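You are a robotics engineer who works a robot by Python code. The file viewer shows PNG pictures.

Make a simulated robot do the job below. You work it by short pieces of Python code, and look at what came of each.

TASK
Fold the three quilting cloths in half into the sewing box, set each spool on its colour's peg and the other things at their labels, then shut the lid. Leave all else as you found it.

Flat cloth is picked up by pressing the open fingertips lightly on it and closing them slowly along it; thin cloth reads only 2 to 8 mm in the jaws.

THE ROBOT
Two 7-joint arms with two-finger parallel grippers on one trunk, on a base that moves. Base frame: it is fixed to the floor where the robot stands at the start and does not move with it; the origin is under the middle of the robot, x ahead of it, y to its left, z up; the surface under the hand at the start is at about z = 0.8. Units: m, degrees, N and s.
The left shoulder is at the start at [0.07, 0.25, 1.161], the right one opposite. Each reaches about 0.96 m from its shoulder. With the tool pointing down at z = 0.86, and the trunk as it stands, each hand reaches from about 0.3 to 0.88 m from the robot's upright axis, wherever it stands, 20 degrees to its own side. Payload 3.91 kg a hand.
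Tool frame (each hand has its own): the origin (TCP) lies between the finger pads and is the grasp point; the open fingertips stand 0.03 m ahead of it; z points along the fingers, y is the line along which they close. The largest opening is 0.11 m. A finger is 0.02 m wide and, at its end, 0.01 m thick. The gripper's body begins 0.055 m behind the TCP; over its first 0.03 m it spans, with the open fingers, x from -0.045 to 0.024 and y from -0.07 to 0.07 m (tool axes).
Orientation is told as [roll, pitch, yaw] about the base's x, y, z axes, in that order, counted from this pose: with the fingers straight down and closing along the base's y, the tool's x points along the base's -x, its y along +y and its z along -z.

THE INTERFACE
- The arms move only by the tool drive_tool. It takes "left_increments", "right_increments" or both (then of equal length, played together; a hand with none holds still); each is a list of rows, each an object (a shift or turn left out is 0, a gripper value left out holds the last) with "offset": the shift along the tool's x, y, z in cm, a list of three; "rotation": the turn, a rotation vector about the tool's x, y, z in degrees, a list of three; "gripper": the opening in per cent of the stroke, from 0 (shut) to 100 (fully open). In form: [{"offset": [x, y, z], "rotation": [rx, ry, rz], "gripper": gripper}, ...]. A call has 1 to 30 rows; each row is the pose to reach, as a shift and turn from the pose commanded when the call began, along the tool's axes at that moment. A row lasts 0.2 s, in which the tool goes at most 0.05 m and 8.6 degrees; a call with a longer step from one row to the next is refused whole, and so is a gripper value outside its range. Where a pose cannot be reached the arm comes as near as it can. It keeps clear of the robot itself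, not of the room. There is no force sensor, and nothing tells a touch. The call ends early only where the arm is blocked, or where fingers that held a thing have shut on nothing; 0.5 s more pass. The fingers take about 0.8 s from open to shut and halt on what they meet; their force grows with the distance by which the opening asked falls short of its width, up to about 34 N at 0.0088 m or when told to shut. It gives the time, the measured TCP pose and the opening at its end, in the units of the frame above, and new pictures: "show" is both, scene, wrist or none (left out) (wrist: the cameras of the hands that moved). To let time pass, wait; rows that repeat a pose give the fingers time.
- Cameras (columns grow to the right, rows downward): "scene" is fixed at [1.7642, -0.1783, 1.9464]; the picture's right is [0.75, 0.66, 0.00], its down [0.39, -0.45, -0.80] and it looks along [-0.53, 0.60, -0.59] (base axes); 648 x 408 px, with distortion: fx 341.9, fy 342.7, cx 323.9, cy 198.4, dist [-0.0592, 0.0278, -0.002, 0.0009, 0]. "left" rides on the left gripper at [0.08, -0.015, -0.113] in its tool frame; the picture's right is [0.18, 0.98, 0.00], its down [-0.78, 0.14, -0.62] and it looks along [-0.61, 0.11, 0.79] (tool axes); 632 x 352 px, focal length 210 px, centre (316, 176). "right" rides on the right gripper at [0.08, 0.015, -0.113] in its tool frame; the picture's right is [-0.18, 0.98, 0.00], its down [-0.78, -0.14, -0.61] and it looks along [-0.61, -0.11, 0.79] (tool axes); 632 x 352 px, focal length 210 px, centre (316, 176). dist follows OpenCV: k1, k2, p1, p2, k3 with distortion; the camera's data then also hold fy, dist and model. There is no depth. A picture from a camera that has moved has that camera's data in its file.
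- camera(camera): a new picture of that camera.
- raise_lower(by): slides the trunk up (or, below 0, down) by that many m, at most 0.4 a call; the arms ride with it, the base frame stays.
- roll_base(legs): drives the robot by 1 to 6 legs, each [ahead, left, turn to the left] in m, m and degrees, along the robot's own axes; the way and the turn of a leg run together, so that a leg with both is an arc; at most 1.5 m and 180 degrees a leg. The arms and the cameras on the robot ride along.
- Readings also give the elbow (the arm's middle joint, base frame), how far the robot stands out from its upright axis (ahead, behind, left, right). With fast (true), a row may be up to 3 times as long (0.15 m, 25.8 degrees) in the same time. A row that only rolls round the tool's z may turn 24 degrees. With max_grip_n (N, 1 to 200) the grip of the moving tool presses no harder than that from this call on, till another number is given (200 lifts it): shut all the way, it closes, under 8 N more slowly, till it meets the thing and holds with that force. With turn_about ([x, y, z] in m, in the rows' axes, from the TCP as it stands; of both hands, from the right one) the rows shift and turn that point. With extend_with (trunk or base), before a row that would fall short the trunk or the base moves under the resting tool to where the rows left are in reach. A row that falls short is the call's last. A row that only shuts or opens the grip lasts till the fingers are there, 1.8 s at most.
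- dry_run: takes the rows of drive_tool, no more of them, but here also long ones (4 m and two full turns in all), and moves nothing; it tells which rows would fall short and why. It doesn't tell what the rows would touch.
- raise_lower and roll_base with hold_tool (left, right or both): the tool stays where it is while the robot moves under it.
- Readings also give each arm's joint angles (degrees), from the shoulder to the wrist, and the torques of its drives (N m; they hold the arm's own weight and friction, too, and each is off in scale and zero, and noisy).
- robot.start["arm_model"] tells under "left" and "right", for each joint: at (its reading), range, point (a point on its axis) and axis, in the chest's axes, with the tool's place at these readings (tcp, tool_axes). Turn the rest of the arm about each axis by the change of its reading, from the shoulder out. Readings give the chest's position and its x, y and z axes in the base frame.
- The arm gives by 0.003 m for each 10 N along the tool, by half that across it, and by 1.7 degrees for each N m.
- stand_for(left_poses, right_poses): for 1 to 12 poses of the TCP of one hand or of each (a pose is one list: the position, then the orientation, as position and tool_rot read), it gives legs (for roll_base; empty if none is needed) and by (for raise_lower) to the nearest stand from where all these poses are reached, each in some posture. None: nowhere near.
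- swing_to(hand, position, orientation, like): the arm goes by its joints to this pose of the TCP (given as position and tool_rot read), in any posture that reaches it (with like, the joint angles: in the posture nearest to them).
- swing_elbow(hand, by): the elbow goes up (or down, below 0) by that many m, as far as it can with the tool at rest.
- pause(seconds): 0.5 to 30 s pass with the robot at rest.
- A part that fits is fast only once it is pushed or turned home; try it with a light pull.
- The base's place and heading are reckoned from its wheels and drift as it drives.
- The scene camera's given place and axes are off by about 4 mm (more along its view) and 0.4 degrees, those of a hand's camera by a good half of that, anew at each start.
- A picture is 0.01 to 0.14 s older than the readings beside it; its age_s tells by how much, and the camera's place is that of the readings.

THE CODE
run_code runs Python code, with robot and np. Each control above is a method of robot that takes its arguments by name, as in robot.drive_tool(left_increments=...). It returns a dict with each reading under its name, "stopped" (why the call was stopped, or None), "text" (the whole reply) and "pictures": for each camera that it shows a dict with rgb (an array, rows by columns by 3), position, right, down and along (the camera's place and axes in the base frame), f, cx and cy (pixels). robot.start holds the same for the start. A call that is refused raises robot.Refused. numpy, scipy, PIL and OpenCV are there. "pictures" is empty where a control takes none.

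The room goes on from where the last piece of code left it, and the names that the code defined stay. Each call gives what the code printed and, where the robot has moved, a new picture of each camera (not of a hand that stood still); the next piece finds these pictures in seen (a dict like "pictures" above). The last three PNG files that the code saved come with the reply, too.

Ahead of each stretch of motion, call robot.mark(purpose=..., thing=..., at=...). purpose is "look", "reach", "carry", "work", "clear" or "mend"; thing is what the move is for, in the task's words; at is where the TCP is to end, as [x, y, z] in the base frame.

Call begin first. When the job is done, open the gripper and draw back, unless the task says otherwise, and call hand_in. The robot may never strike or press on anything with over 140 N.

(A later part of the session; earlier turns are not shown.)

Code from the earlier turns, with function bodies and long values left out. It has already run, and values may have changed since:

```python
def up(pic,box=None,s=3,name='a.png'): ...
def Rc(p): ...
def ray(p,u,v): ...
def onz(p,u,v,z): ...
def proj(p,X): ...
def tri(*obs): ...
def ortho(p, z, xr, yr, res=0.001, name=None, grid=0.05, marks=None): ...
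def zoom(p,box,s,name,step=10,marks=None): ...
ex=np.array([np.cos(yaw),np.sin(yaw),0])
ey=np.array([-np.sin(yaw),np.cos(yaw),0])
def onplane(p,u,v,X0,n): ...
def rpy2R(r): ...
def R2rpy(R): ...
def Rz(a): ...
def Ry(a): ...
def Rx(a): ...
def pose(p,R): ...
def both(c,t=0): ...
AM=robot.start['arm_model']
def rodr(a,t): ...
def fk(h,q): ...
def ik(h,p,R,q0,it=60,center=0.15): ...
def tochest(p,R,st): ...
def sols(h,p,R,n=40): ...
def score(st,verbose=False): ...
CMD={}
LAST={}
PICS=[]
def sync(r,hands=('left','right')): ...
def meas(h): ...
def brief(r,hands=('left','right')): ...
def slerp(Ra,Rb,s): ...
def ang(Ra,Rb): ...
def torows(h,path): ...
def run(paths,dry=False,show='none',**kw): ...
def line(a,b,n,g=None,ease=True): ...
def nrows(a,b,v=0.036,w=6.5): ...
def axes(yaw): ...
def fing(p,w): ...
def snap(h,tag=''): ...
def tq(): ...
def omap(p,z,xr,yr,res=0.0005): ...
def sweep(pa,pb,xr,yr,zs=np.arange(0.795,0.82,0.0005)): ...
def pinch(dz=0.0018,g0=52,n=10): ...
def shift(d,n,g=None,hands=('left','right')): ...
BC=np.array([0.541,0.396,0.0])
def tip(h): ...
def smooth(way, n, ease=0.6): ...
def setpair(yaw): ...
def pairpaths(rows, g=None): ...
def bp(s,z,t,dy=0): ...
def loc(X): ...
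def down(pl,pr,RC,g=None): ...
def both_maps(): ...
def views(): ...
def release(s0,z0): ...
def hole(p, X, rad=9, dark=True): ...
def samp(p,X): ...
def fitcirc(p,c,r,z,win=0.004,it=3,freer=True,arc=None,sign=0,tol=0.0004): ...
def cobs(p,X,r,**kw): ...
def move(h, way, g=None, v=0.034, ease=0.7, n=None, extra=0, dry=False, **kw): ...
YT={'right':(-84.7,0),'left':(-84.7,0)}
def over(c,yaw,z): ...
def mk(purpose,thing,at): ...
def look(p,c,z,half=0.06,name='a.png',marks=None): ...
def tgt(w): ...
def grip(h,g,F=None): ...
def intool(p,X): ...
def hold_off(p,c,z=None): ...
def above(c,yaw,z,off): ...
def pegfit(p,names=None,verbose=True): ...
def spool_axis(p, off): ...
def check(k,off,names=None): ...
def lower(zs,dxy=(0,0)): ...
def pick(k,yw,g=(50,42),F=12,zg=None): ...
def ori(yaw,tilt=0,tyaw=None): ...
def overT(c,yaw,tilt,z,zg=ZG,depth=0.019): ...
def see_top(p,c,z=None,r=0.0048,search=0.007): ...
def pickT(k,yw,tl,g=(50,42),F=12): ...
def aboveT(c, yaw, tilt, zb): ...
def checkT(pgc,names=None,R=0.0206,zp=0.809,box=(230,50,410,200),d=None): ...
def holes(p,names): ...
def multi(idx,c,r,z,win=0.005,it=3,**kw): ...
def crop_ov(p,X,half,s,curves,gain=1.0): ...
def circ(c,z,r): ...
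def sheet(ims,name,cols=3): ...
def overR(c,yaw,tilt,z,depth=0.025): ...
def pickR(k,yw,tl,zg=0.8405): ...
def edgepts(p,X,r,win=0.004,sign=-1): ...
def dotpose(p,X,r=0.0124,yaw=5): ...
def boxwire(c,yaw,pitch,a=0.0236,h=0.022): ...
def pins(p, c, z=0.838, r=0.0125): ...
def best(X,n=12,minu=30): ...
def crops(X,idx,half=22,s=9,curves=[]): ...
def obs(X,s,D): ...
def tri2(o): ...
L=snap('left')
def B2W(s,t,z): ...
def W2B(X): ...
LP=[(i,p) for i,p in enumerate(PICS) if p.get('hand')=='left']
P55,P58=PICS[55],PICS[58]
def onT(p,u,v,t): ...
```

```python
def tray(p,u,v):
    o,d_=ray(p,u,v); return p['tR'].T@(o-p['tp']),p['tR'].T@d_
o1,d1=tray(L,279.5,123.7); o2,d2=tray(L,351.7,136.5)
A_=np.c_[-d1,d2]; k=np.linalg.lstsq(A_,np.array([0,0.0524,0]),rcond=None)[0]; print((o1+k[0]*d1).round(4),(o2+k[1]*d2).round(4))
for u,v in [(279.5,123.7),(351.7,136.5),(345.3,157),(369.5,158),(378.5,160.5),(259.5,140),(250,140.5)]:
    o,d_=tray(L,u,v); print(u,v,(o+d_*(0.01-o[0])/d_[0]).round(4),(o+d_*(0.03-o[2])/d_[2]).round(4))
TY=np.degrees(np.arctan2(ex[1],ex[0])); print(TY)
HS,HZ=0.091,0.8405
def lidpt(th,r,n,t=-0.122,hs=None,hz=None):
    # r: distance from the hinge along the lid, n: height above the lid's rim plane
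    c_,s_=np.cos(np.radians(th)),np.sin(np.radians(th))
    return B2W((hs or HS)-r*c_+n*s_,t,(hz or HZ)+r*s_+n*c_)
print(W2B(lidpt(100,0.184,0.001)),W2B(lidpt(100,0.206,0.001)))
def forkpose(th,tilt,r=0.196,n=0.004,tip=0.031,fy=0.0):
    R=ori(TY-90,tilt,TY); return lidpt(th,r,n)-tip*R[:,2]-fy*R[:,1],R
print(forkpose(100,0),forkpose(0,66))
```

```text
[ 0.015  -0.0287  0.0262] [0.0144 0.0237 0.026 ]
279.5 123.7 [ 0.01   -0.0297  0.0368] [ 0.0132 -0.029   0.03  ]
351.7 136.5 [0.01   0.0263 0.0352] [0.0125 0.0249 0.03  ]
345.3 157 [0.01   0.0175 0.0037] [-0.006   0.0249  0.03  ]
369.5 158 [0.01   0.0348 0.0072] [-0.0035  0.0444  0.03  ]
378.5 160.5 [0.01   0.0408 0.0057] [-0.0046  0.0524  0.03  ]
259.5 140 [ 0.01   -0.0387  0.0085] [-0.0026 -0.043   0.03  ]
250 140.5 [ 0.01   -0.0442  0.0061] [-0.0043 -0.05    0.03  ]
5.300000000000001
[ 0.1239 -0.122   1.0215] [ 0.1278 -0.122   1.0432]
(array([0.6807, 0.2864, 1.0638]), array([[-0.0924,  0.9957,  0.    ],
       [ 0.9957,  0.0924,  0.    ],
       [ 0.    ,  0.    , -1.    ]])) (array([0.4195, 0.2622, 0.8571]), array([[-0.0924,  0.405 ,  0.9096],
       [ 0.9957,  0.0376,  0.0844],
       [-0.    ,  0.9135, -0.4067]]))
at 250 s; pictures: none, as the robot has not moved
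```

```python
def fp(th,tilt,r=0.194,n=0.004): return forkpose(th,tilt,r,n,tip=0.032,fy=-0.002)
hov=fp(100,0)[0]+[0,0,0.03]; print(hov)
pL=CMD['left'][0]
wayL=[list(pL)+[TY-90,0],[0.475,0.425,1.04,TY-90,0],[0.57,0.335,1.105,TY-90,0],[hov[0]-0.02,hov[1]+0.003,hov[2]+0.012,TY-90,0],list(hov)+[TY-90,0]]
rowsL=smooth(wayL,13,0.7); pathL=[(r_[:3],ori(TY-90,0),g_) for r_,g_ in zip(rowsL,np.linspace(46,27,13))]
print(np.linalg.norm(np.diff(np.r_[[pL],rowsL[:,:3]],axis=0),axis=1).round(3))
arc=[(*fp(th,66*(100-th)/100),None) for th in np.linspace(100,0,11)]
run({'left':pathL+arc},dry=True)
q=np.array(LAST['left_joint angles'])
for p_,R_,_ in [pathL[6],pathL[-1]]+arc:
    q,e,mg=ik('left',p_,R_,q,100); print(np.round(p_,3),np.round(q),round(e,4),round(mg,1))
print(AM['left']['range'])
pR=CMD['right'][0]
wayR=[list(pR)+[5,0],[pR[0],pR[1],0.89,5,0],[0.515,0.005,0.925,5,0],[0.43,-0.14,0.96,5,0]]
rowsR=smooth(wayR,13,0.7); pathR=[(r_[:3],ori(5,0),None) for r_ in rowsR]; print(rowsR[:,:3].round(3))
run({'right':pathR},dry=True)
```

```text
[0.6823 0.2866 1.0929]
[0.014 0.022 0.028 0.031 0.035 0.04  0.04  0.036 0.035 0.034 0.027 0.019 0.014]
every row is in reach
[0.54  0.358 1.098] [ 170.    8.  -84.    2.   87. -115.  -79.] 0.5745 0.0
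[0.682 0.287 1.093] [ 167.    4.  -86.    2.   84. -115.  -82.] 0.6131 0.0
[0.682 0.287 1.063] [ 166.    4.  -87.    2.   83. -115.  -84.] 0.587 0.0
[0.645 0.283 1.067] [ 167.    3.  -88.    2.   82. -114.  -86.] 0.5612 0.0
[0.608 0.28  1.064] [ 169.    3.  -89.    2.   81. -114.  -87.] 0.5319 0.0
[0.572 0.276 1.055] [ 170.    2.  -89.    2.   80. -114.  -88.] 0.4989 0.0
[0.537 0.273 1.04 ] [ 170.    2.  -89.    2.   79. -114.  -89.] 0.4598 0.0
[0.506 0.27  1.02 ] [ 170.    2.  -89.    2.   78. -114.  -89.] 0.419 0.0
[0.479 0.268 0.994] [ 170.    2.  -88.    2.   77. -113.  -90.] 0.3772 0.0
[0.456 0.266 0.965] [ 170.    2.  -87.    2.   75. -113.  -90.] 0.3349 0.0
[0.439 0.264 0.932] [ 170.    2.  -85.    2.   73. -109.  -90.] 0.2838 0.0
[0.427 0.263 0.896] [ 170.    1.  -82.    2.   71. -104.  -89.] 0.2304 0.0
[0.421 0.262 0.859] [170.   1. -79.   2.  69. -99. -88.] 0.1757 0.0
[[-66.0, 170.0], [-23.0, 147.0], [-147.0, 147.0], [2.0, 144.0], [-164.0, 164.0], [-115.0, 115.0], [-172.0, 172.0]]
[[ 0.536  0.047  0.86 ]
 [ 0.536  0.047  0.876]
 [ 0.536  0.047  0.893]
 [ 0.53   0.034  0.909]
 [ 0.518  0.01   0.923]
 [ 0.506 -0.012  0.932]
 [ 0.493 -0.034  0.94 ]
 [ 0.481 -0.057  0.948]
 [ 0.468 -0.079  0.953]
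 [ 0.455 -0.099  0.957]
 [ 0.444 -0.117  0.959]
 [ 0.436 -0.131  0.96 ]
 [ 0.43  -0.14   0.96 ]]
every row is in reach
at 250 s; pictures: scene
```

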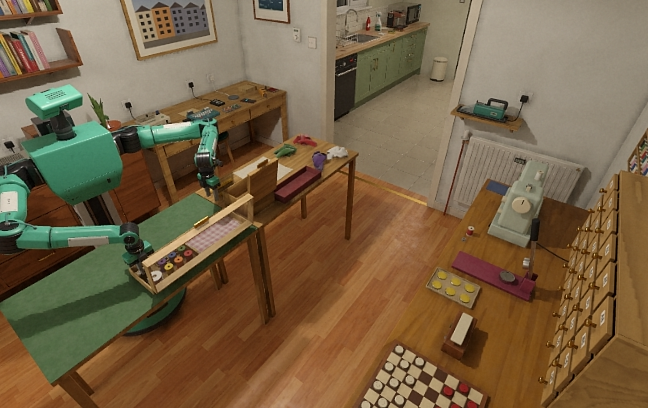

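```python
st=[-0.0855,0.0813,-0.1,1.1611]
q=np.array(LAST['left_joint angles'])
for p_,R_,_ in [(pL,CMD['left'][1],0),pathL[3],pathL[6],pathL[9],pathL[-1]]+arc:
    q,e,mg=ik('left',*tochest(p_,R_,st),q,12,center=0.02); P_=fk('left',q)[2]+[st[0],st[1],st[3]]; print(np.round(p_,3),np.round(q),round(e,4),round(mg,1),'elbow',P_[3].round(2),'wrist',P_[5].round(2))
```

```text
[0.441 0.479 0.965] [ 82.  69. -82. 108.  88. -92. -46.] 0.0 23.2 elbow [0.14 0.7  1.14] wrist [0.44 0.48 1.16]
[0.473 0.428 1.037] [  89.   60.  -79.  104.   92. -100.  -41.] 0.0 15.2 elbow [0.2  0.67 1.16] wrist [0.47 0.43 1.23]
[0.54  0.358 1.098] [  95.   45.  -79.   90.   94. -105.  -39.] 0.0 10.3 elbow [0.27 0.6  1.19] wrist [0.54 0.36 1.29]
[0.628 0.301 1.105] [  97.   30.  -81.   68.   91. -104.  -46.] 0.0 11.4 elbow [0.33 0.51 1.21] wrist [0.63 0.3  1.29]
[0.682 0.287 1.093] [  97.   21.  -83.   51.   89. -101.  -54.] 0.0 13.6 elbow [0.36 0.45 1.21] wrist [0.68 0.29 1.28]
[0.682 0.287 1.063] [ 95.  22. -84.  52.  89. -99. -54.] 0.0 16.0 elbow [0.36 0.46 1.2 ] wrist [0.68 0.29 1.25]
[0.645 0.283 1.067] [ 95.  30. -84.  71.  86. -95. -44.] 0.0 20.1 elbow [0.34 0.51 1.19] wrist [0.62 0.28 1.26]
[0.608 0.28  1.064] [ 95.  36. -85.  86.  83. -91. -35.] 0.0 24.0 elbow [0.32 0.55 1.19] wrist [0.56 0.28 1.25]
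[0.572 0.276 1.055] [ 94.  40. -86.  98.  77. -88. -27.] 0.0 27.3 elbow [0.3  0.57 1.19] wrist [0.51 0.27 1.23]
[0.537 0.273 1.04 ] [ 94.  44. -87. 109.  69. -85. -19.] 0.0 29.8 elbow [0.28 0.59 1.18] wrist [0.45 0.27 1.21]
[0.506 0.27  1.02 ] [ 92.  47. -90. 119.  60. -84. -11.] 0.0 25.3 elbow [0.27 0.61 1.17] wrist [0.4  0.26 1.18]
[0.479 0.268 0.994] [ 89.  48. -93. 126.  48. -84.  -3.] 0.0 17.7 elbow [0.26 0.61 1.16] wrist [0.36 0.26 1.14]
[0.456 0.266 0.965] [ 85.  49. -97. 132.  34. -85.   3.] 0.0 12.4 elbow [0.26 0.62 1.14] wrist [0.32 0.25 1.1 ]
[0.439 0.264 0.932] [  80.   48. -102.  134.   19.  -88.    9.] 0.0 9.8 elbow [0.26 0.61 1.11] wrist [0.29 0.25 1.05]
[0.427 0.263 0.896] [  74.   47. -106.  134.    3.  -90.   14.] 0.0 10.1 elbow [0.25 0.61 1.08] wrist [0.26 0.25 0.99]
[0.421 0.262 0.859] [  68.   45. -110.  131.  -11.  -91.   17.] 0.0 13.5 elbow [0.25 0.6  1.05] wrist [0.25 0.25 0.94]
at 250 s; pictures: none, as the robot has not moved
```

```python
mk('clear','thimble',[0.43,-0.14,0.96])
r=grip('right',24)
r=run({'right':pathR}); YT['right']=(5,0)
H=snap('right')
u,v=proj(H,np.array([[0.57,0.13,0.83]]))[0]; print(u,v)
zoom(H,(400,60,632,240),5,'a.png',step=0,marks=proj(H,np.array([[0.5372,0.0445,0.8325]])))
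```

```text
t 251.0 stopped None
  right [0.5357 0.0466 0.8501] [0.0, -0.1, 5.1] w 0.0264 err mm [-0.7 -0.7  0.9] q [  88.   17. -105.   83.  -90.   74. -119.]
t 254.2 stopped None
  right [ 0.4288 -0.1419  0.961 ] [0.1, -0.1, 5.2] w 0.0264 err mm [-1.2 -1.9  1. ] q [ 100.   50. -104.  115.  -87.   82. -121.]
504.7809781747217 178.57733945394332
at 254 s; pictures: scene, right, a.png
```

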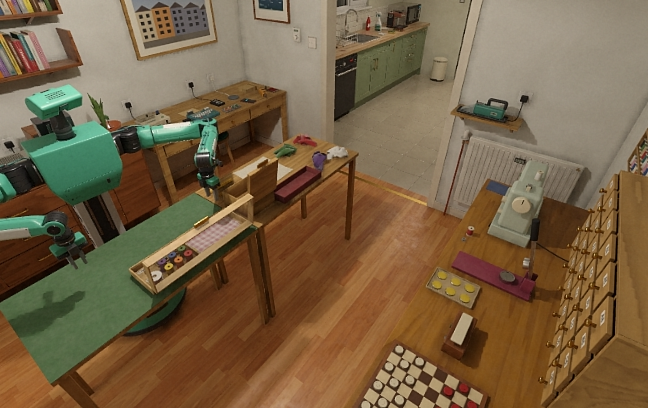

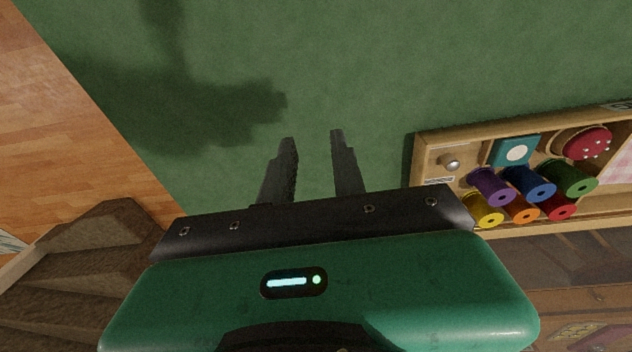

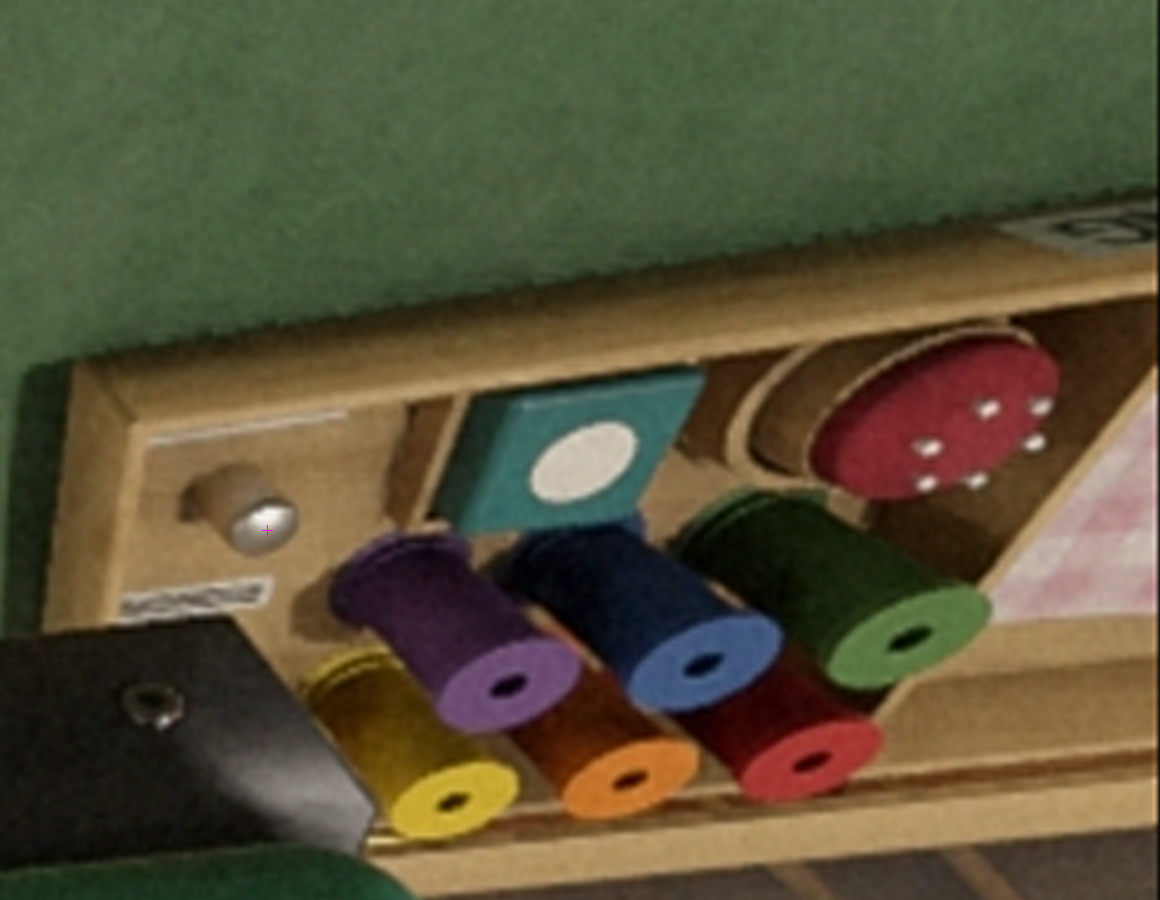

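```python
S=snap('scene'); S0=robot.start['pictures']['scene']
zoom(S,(0,130,360,400),3.3,'a.png',step=0); zoom(S0,(0,130,360,400),3.3,'b.png',step=0)
```

```text
at 254 s; pictures: a.png, b.png
```

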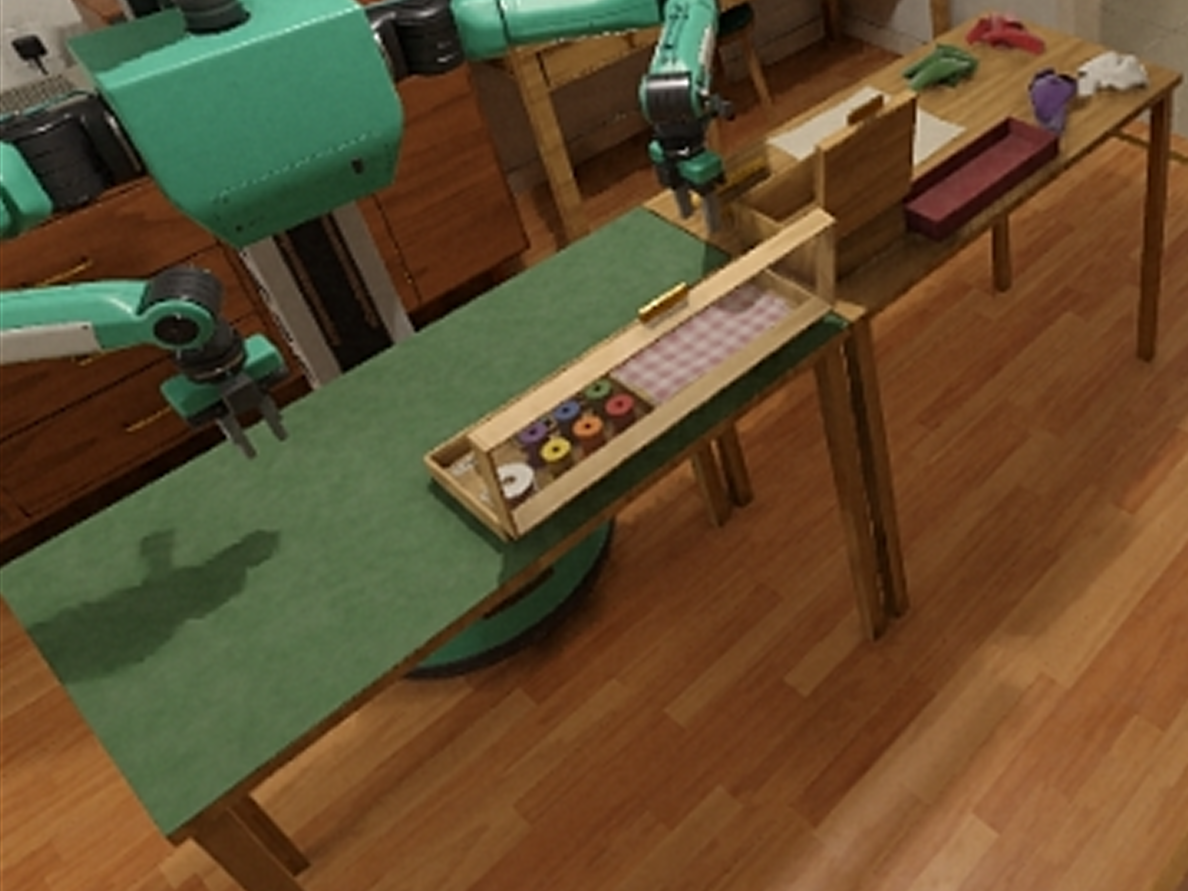

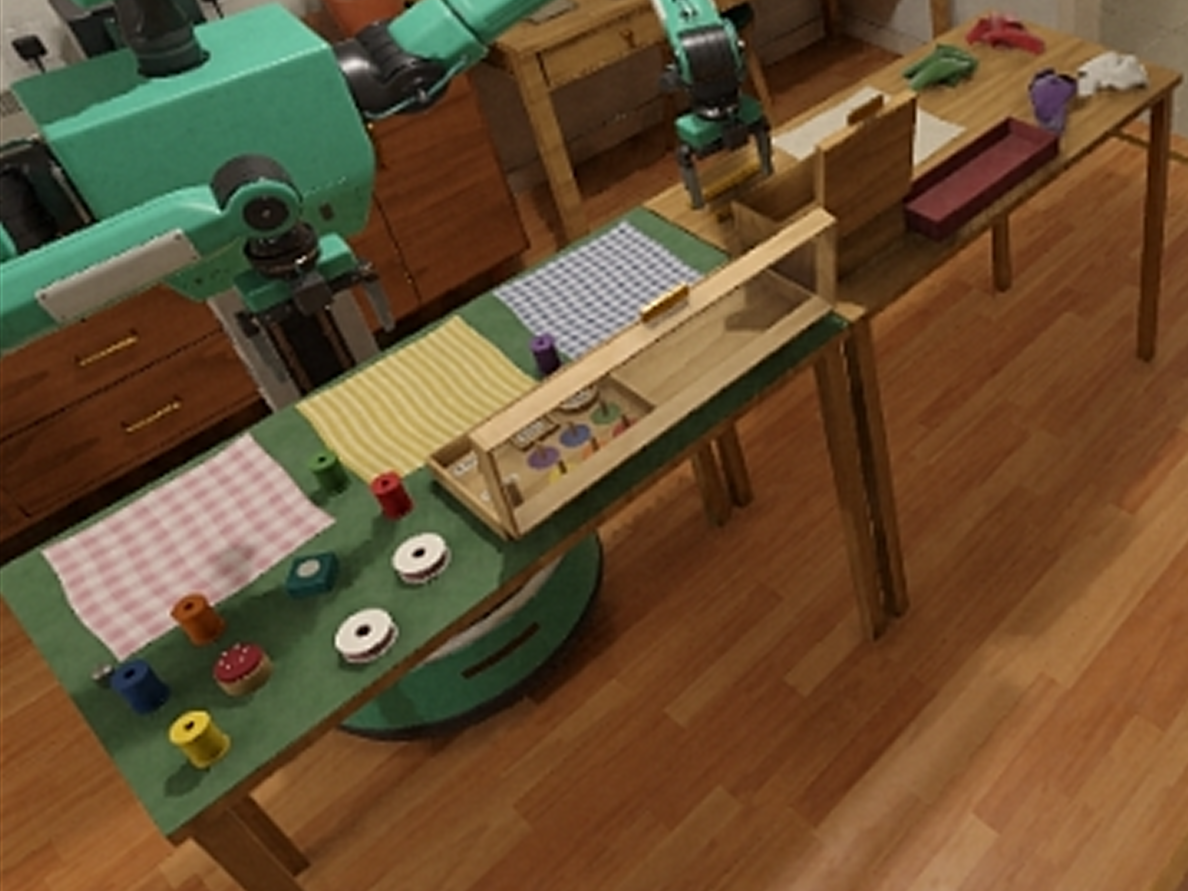

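```python
mk('reach','lid',hov)
r=run({'left':pathL}); YT['left']=(TY-90,0)
LH=snap('left')
def tabpts(th,hs=None,hz=None,t0=-0.092,t1=-0.152,r0=0.184,r1=0.206,n0=0.001,n1=0.007):
    return np.array([lidpt(th,r_,n_,t_,hs,hz) for t_ in (t0,t1) for r_ in (r0,r1) for n_ in (n0,n1)])
zoom(LH,(236,60,396,210),6,'a.png',step=10,marks=proj(LH,tabpts(100)))
```

```text
t 257.9 stopped None
  left [0.6834 0.2868 1.092 ] [-0.2, -0.1, -84.7] w 0.0316 err mm [ 1.1  0.2 -0.9] q [  97.   21.  -83.   52.   90. -102.  -54.]
at 258 s; pictures: scene, left, a.png
```

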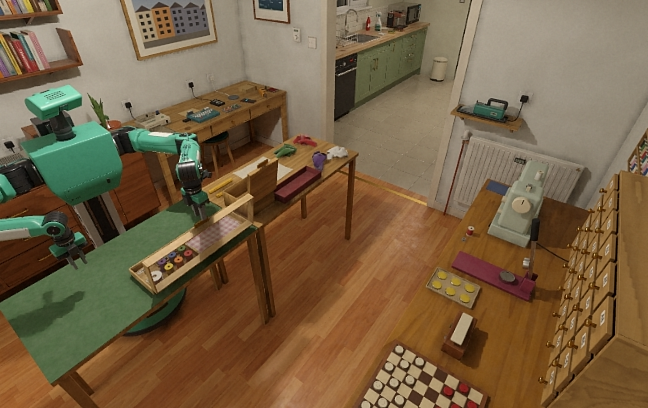

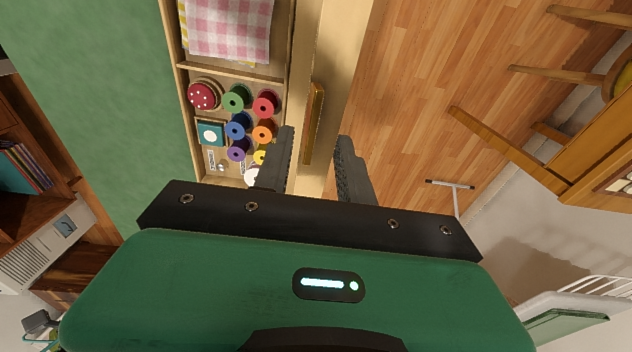

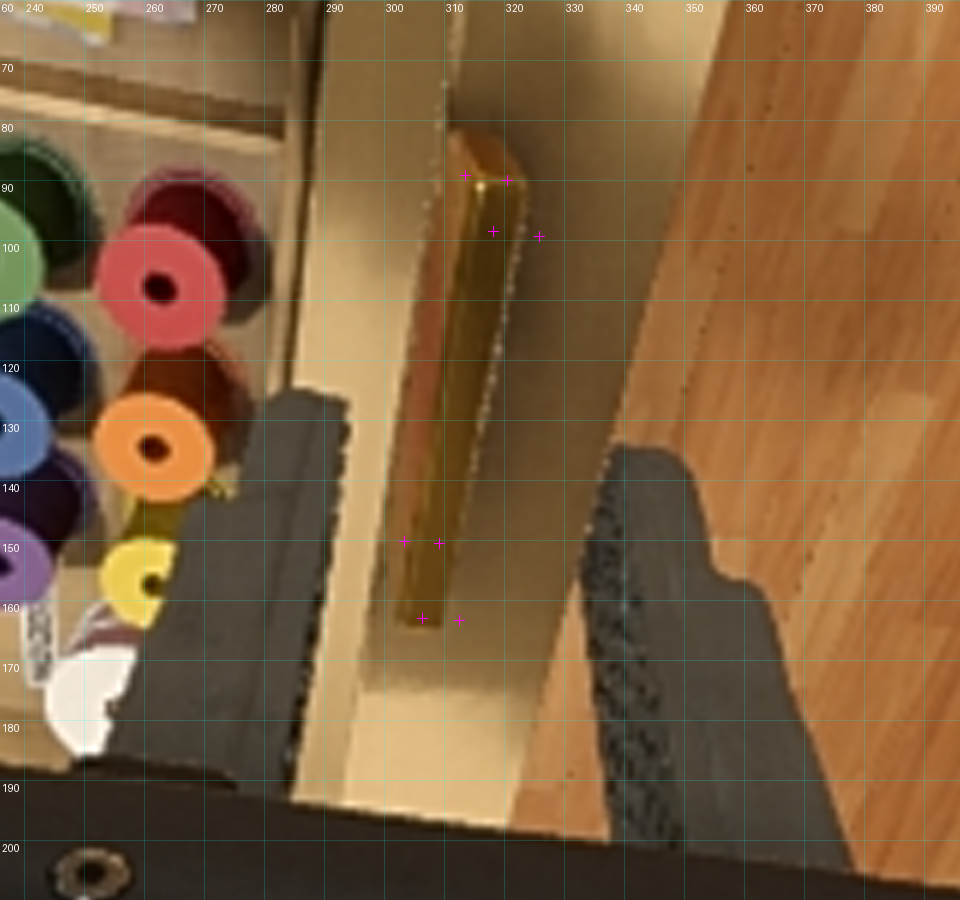

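```python
for z in (1.042,1.044,1.046):
    print(z,[W2B(onz(LH,u,v,z)).round(4) for u,v in [(315.3,89.5),(323.8,90),(303,164.3),(309.8,164.7)]])
for z in (1.020,1.0225,1.025):
    print(z,[W2B(onz(LH,u,v,z)).round(4) for u,v in [(310.5,81),(318,82.5),(310.5,62),(293,192)]],[W2B(onz(LH,u,v,z-0.006)).round(4) for u,v in [(356.5,62),(321.5,195)]])
# hinge barrels seen from here, and in the first left picture
zoom(LH,(150,0,400,200),5,'a.png',step=10,marks=proj(LH,np.array([B2W(HS,t,HZ) for t in np.arange(-0.38,0.1,0.03)]+[B2W(-0.093,t,HZ) for t in np.arange(-0.38,0.1,0.03)])))
print(W2B(LH['tp']+LH['tR']@[0,-0.002,0.032]))
# triangulate lid's front-left rim corner between two left pictures
print([ (i,proj(p,lidpt(100,0.184,0,0.15)[None]).round(0)) for i,p in LP if i in (16,34,55,58)])
```

```text
1.042 [array([ 0.1244, -0.0863,  1.042 ]), array([ 0.1307, -0.0855,  1.042 ]), array([ 0.1249, -0.1548,  1.042 ]), array([ 0.1313, -0.1541,  1.042 ])]
1.044 [array([ 0.1243, -0.0857,  1.044 ]), array([ 0.1305, -0.085 ,  1.044 ]), array([ 0.1248, -0.1534,  1.044 ]), array([ 0.1311, -0.1527,  1.044 ])]
1.046 [array([ 0.1242, -0.0852,  1.046 ]), array([ 0.1303, -0.0844,  1.046 ]), array([ 0.1247, -0.152 ,  1.046 ]), array([ 0.1309, -0.1513,  1.046 ])]
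1.02 [array([ 0.1204, -0.0865,  1.02  ]), array([ 0.1267, -0.0865,  1.02  ]), array([ 0.1181, -0.0727,  1.02  ]), array([ 0.12  , -0.2119,  1.02  ])] [array([ 0.1547, -0.0672,  1.014 ]), array([ 0.1554, -0.2162,  1.014 ])]
1.0225 [array([ 0.1203, -0.0859,  1.0225]), array([ 0.1265, -0.0859,  1.0225]), array([ 0.1181, -0.0723,  1.0225]), array([ 0.12  , -0.2096,  1.0225])] [array([ 0.1542, -0.0668,  1.0165]), array([ 0.1549, -0.2139,  1.0165])]
1.025 [array([ 0.1203, -0.0853,  1.025 ]), array([ 0.1264, -0.0853,  1.025 ]), array([ 0.1181, -0.0719,  1.025 ]), array([ 0.1199, -0.2073,  1.025 ])] [array([ 0.1537, -0.0665,  1.019 ]), array([ 0.1543, -0.2116,  1.019 ])]
[ 0.1296 -0.1219  1.06  ]
[(16, array([[560., 144.]])), (34, array([[516., 128.]])), (55, array([[524., 119.]])), (58, array([[1280.,  354.]]))]
at 258 s; pictures: a.png
```

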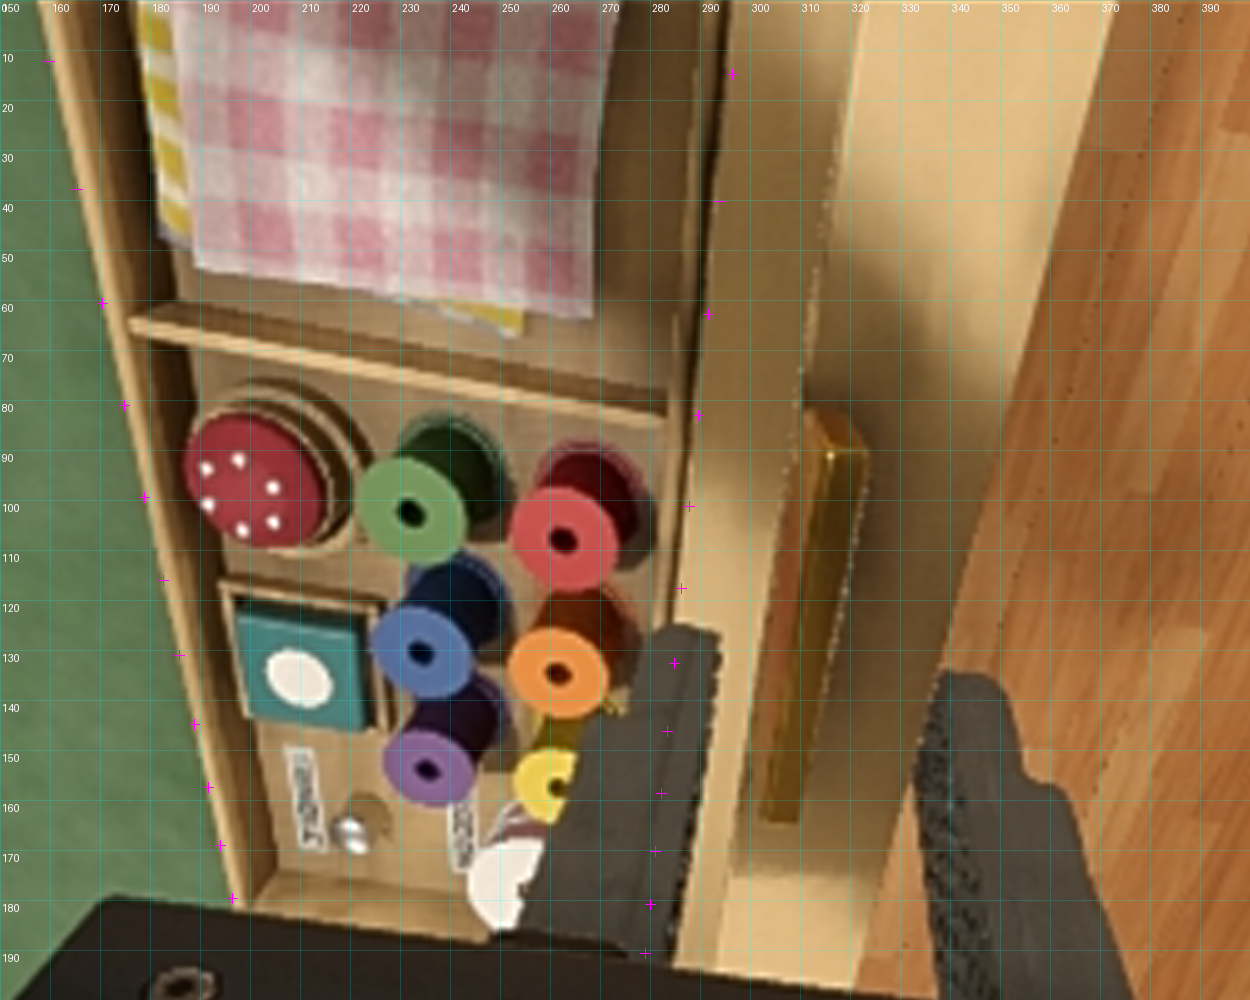

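```python
def fp2(th,r=0.193,n=0.0045,tilt=None,hs=None,hz=HZ):
    tilt=66*(99.7-th)/99.7 if tilt is None else tilt
    hs=0.088+0.003*(99.7-th)/99.7 if hs is None else hs
    R=ori(TY-90,tilt,TY); return lidpt(th,r,n,-0.1195,hs,hz)-0.032*R[:,2]+0.002*R[:,1],R
a0=fp2(99.7); a0=(a0[0]-np.array([0.0008,0,-0.0005]),a0[1]); print(a0[0],W2B(a0[0]))
mk('reach','lid',a0[0])
path=line(CMD['left'],a0,4); path=[(p_,R_,g_) for (p_,R_,_),g_ in zip(path,[25,21,16,12])]
r=run({'left':path})
LG=snap('left')
zoom(LG,(266,70,366,200),8,'a.png',step=10,marks=proj(LG,tabpts(99.7,0.088,t0=-0.0857,t1=-0.1533)))
```

```text
[0.6776 0.2887 1.0625] [ 0.1262 -0.1194  1.0625]
t 259.0 stopped None
  left [0.6785 0.2894 1.0625] [-0.3, 0.1, -84.6] w 0.0136 err mm [0.9 0.7 0. ] q [ 96.  23. -85.  55.  90. -99. -52.]
at 259 s; pictures: scene, left, a.png
```

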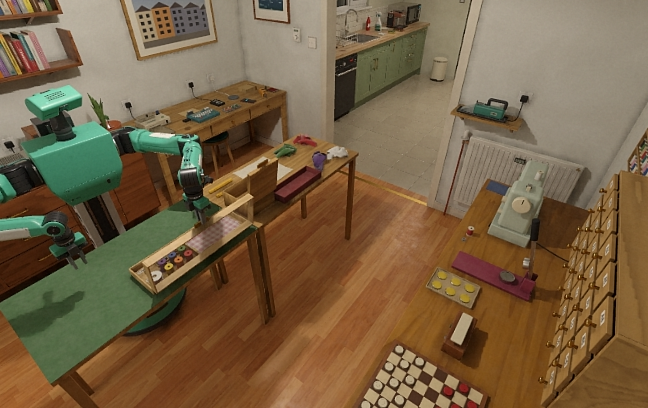

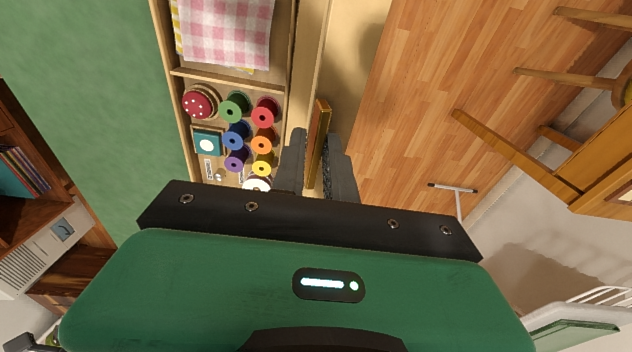

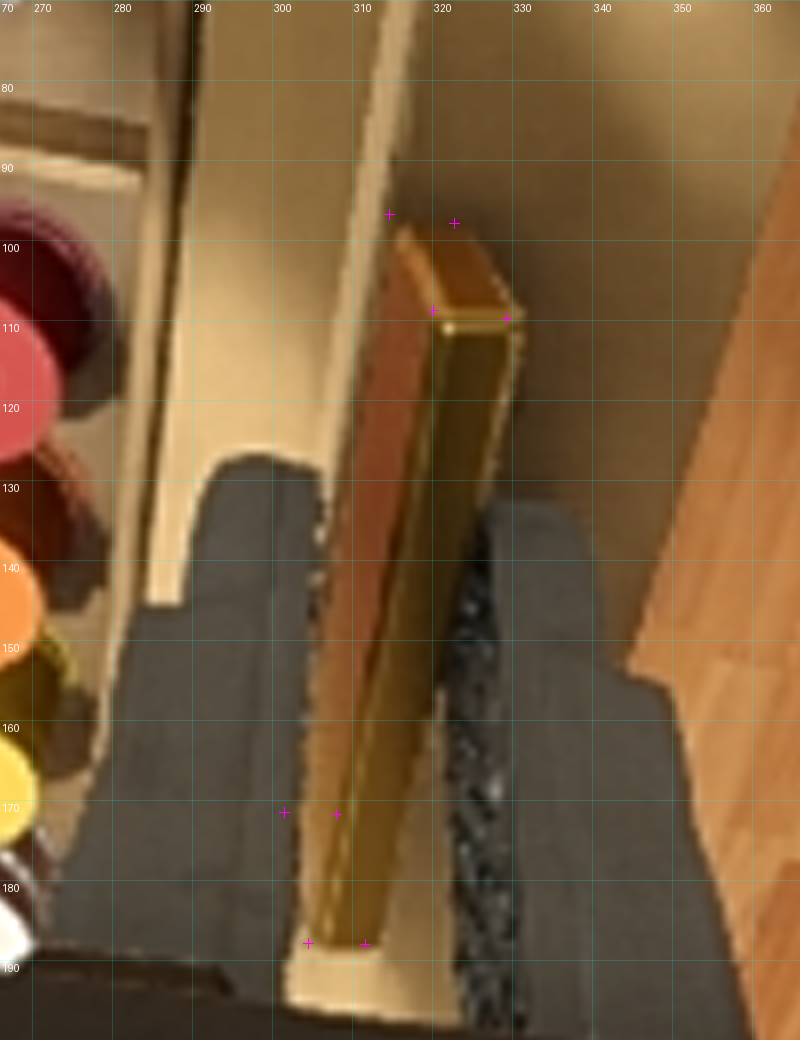

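```python
def ease(a,b,n,e=0.7):
    s=np.arange(1,n+1)/n; s=(1-e)*s+e*(3*s*s-2*s**3); return a+(b-a)*s
path=[(*fp2(th),None) for th in ease(99.7,30,16)]
path=[(p_-np.array([0.0008,0,-0.0005])*(1-i/15),R_,g_) for i,(p_,R_,g_) in enumerate(path)]
run({'left':path},dry=True)
mk('work','lid',fp2(0)[0])
r=run({'left':path})
LM=snap('left'); HM=snap('right')
zoom(LM,(266,70,366,200),8,'a.png',step=10,marks=proj(LM,tabpts(30,0.090,t0=-0.0857,t1=-0.1533)))
```

```text
every row is in reach
t 262.4 stopped None
  left [0.4557 0.2686 0.9645] [45.8, -0.3, -84.6] w 0.0138 err mm [-0.3  0.5 -0. ] q [ 85.  50. -96. 132.  35. -86.   3.]
at 262 s; pictures: scene, left, a.png
```

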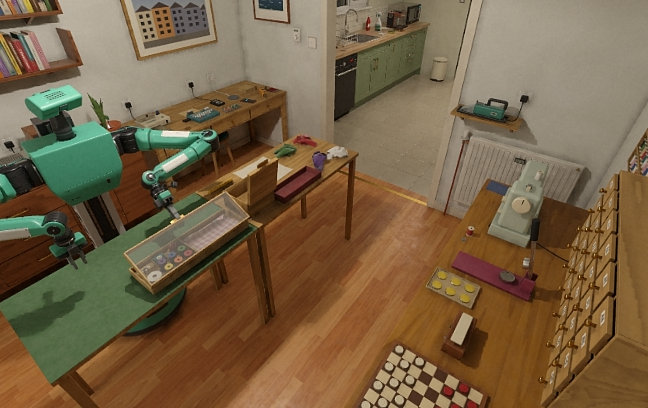

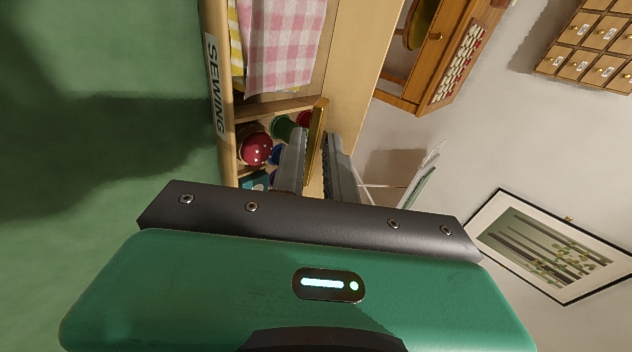

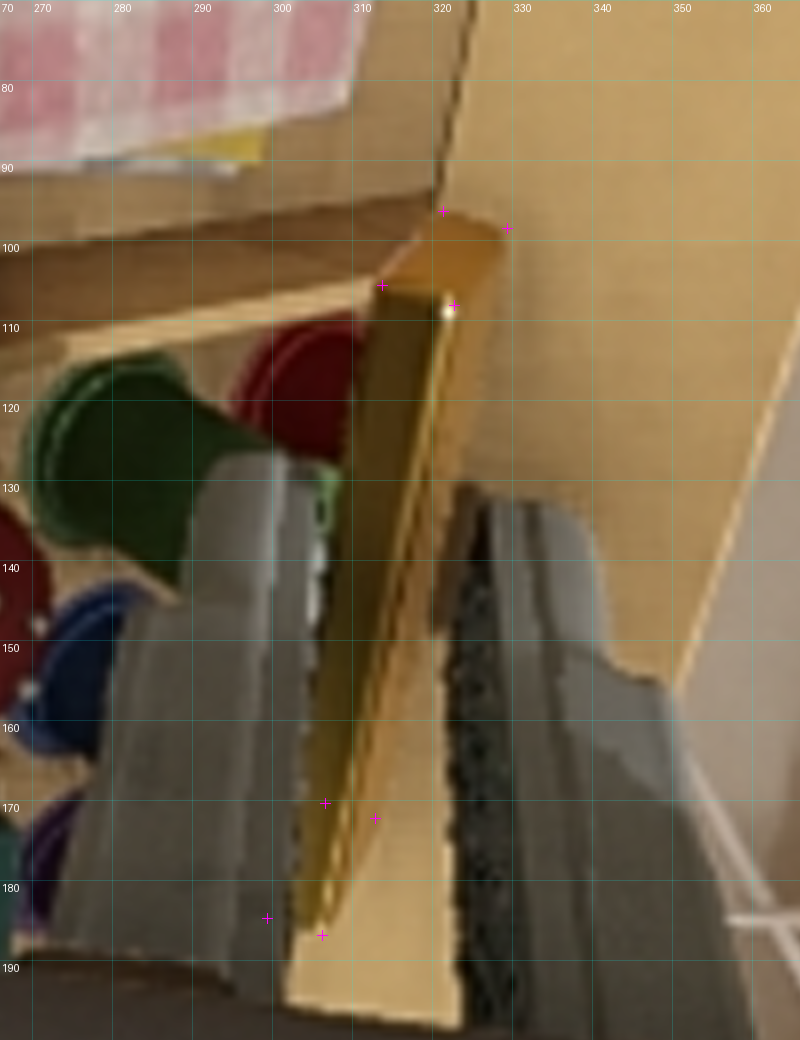

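```python
for u,v in [(137,222),(172,180),(482,259),(452,215),(142,229),(60,330),(535,345),(475,265)]:
    o,d_=tray(LM,u,v); print(u,v,[(o+d_*(xx-o[0])/d_[0]).round(3) for xx in (0.015,0.024,0.035)])
for tl in (60,63,66):
    p_,R_=fp2(0,r=0.1955,n=0.001,tilt=tl); print(tl,p_.round(4),[(p_+R_@np.array(c_))[2].round(4) for c_ in [(0,-0.07,-0.055),(0,-0.075,-0.07),(0,-0.08,-0.09)]])
```

```text
137 222 [array([ 0.015, -0.065, -0.067]), array([ 0.024, -0.058, -0.073]), array([ 0.035, -0.05 , -0.081])]
172 180 [array([ 0.015, -0.065, -0.045]), array([ 0.024, -0.058, -0.054]), array([ 0.035, -0.05 , -0.065])]
482 259 [array([ 0.015,  0.064, -0.067]), array([ 0.024,  0.053, -0.073]), array([ 0.035,  0.04 , -0.081])]
452 215 [array([ 0.015,  0.064, -0.044]), array([ 0.024,  0.053, -0.053]), array([ 0.035,  0.039, -0.065])]
142 229 [array([ 0.015, -0.062, -0.069]), array([ 0.024, -0.055, -0.075]), array([ 0.035, -0.048, -0.082])]
60 330 [array([ 0.015, -0.062, -0.097]), array([ 0.024, -0.056, -0.099]), array([ 0.035, -0.048, -0.102])]
535 345 [array([ 0.015,  0.062, -0.095]), array([ 0.024,  0.052, -0.097]), array([ 0.035,  0.038, -0.1  ])]
475 265 [array([ 0.015,  0.059, -0.07 ]), array([ 0.024,  0.049, -0.076]), array([ 0.035,  0.036, -0.083])]
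60 [0.4214 0.2649 0.8592] [np.float64(0.8261), np.float64(0.8293), np.float64(0.835)]
63 [0.4205 0.2648 0.8578] [np.float64(0.8204), np.float64(0.8228), np.float64(0.8274)]
66 [0.4197 0.2647 0.8563] [np.float64(0.8148), np.float64(0.8163), np.float64(0.8199)]
at 262 s; pictures: none, as the robot has not moved
```

```python
ths=ease(30,0,9,0.85); fr=(30-ths)/30
path=[(*fp2(th,r=0.193+0.0022*f_,n=0.0045-0.0035*f_**2),None) for th,f_ in zip(ths,fr)]
run({'left':path},dry=True)
mk('work','lid',path[-1][0])
r=run({'left':path})
LE=snap('left'); HE=snap('right')
zoom(LE,(216,20,396,200),5.5,'a.png',step=10,marks=proj(LE,tabpts(0,0.091,t0=-0.0857,t1=-0.1533)))
zoom(HE,(400,60,632,240),5,'b.png',step=0)
```

```text
every row is in reach
t 264.6 stopped None
  left [0.4198 0.2648 0.8577] [65.7, 0.0, -84.5] w 0.0136 err mm [-0.2  0.   1.4] q [  68.   46. -110.  131.  -11.  -92.   17.]
at 265 s; pictures: scene, left, a.png, b.png
```

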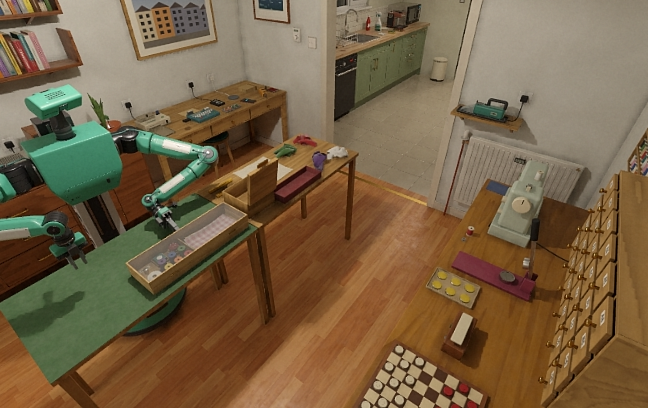

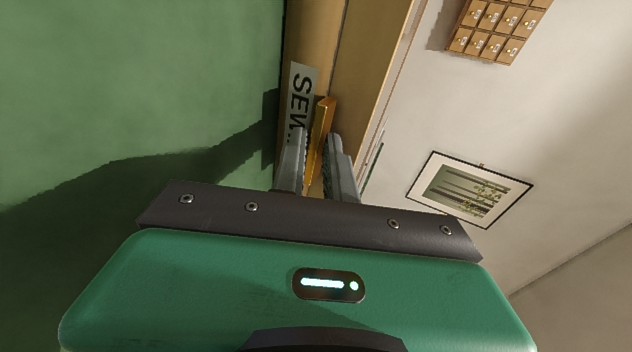

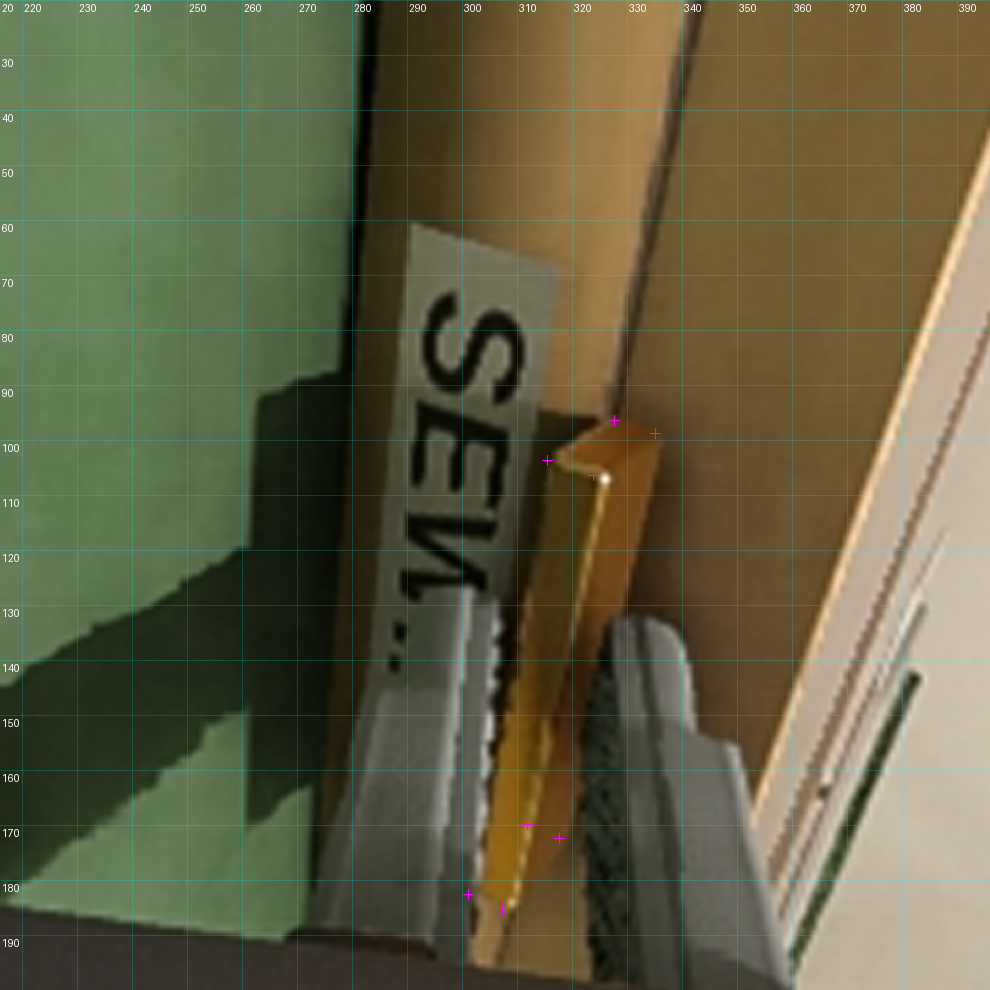

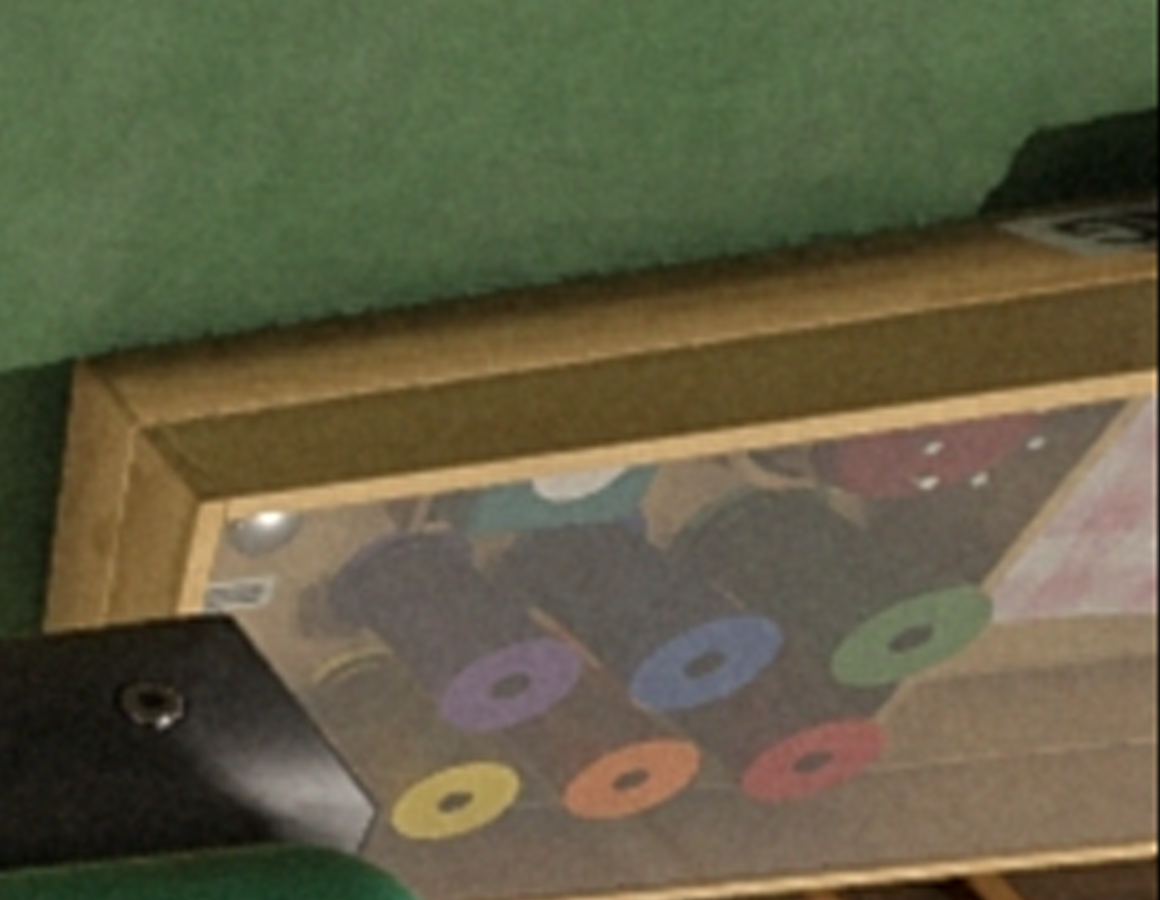

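```python
p0,R0_=CMD['left']; zt=R0_[:,2]
b1=p0-0.022*zt
way=[list(p0)+[66],list(b1)+[66],list(b1-0.018*ex+[0,0,0.035])+[58],[0.375,0.285,0.96,40],[0.37,0.31,1.0,25]]
rows=smooth(way,10,0.7); gs=[16,20,24,32,45,60,75,88,96,100]
pathL=[(r_[:3],ori(TY-90,r_[3],TY),g_) for r_,g_ in zip(rows,gs)]
pathR=[(CMD['right'][0],CMD['right'][1],g_) for g_ in np.linspace(32,100,10)]
q=np.array(LAST['left_joint angles'])
for p_,R_,g_ in pathL:
    q,e,mg=ik('left',*tochest(p_,R_,st),q,12,center=0.02); h_=g_*0.0011/2
    print(np.round(p_,3),np.round(q),round(e,4),round(mg,1),'upper tip',W2B(p_+R_@[0,h_+0.008,0.032])[[0,2]].round(3),'lower tip',W2B(p_+R_@[0,-h_-0.002,0.032])[[0,2]].round(3))
r=run({'left':pathL,'right':pathR},dry=True)
```

```text
[0.411 0.264 0.859] [  67.   46. -110.  132.  -12.  -92.   17.] 0.0 12.2 upper tip [-0.105  0.861] lower tip [-0.117  0.836]
[0.399 0.263 0.866] [  66.   46. -109.  134.  -13.  -94.   16.] 0.0 10.1 upper tip [-0.116  0.87 ] lower tip [-0.129  0.841]
[0.389 0.262 0.881] [  66.   47. -107.  137.   -8.  -96.   14.] 0.0 6.8 upper tip [-0.126  0.886] lower tip [-0.142  0.853]
[0.382 0.261 0.902] [  69.   48. -103.  140.    3.  -96.   12.] 0.0 3.6 upper tip [-0.13   0.907] lower tip [-0.155  0.869]
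[0.379 0.267 0.924] [ 72.  50. -98. 142.  15. -95.   9.] 0.0 1.6 upper tip [-0.128  0.929] lower tip [-0.165  0.883]
[0.377 0.277 0.945] [ 76.  53. -93. 143.  29. -93.   6.] 0.0 0.7 upper tip [-0.123  0.952] lower tip [-0.177  0.898]
[0.374 0.288 0.965] [ 79.  55. -89. 143.  42. -92.   3.] 0.0 1.2 upper tip [-0.117  0.97 ] lower tip [-0.19   0.913]
[0.372 0.297 0.981] [ 83.  57. -87. 141.  53. -91.  -1.] 0.0 2.6 upper tip [-0.112  0.984] lower tip [-0.202  0.927]
[0.371 0.305 0.993] [ 85.  58. -85. 140.  61. -91.  -4.] 0.0 4.2 upper tip [-0.109  0.993] lower tip [-0.211  0.939]
[0.37 0.31 1.  ] [ 86.  59. -84. 139.  66. -91.  -6.] 0.0 5.3 upper tip [-0.108  0.998] lower tip [-0.216  0.947]
every row is in reach
at 265 s; pictures: scene
```

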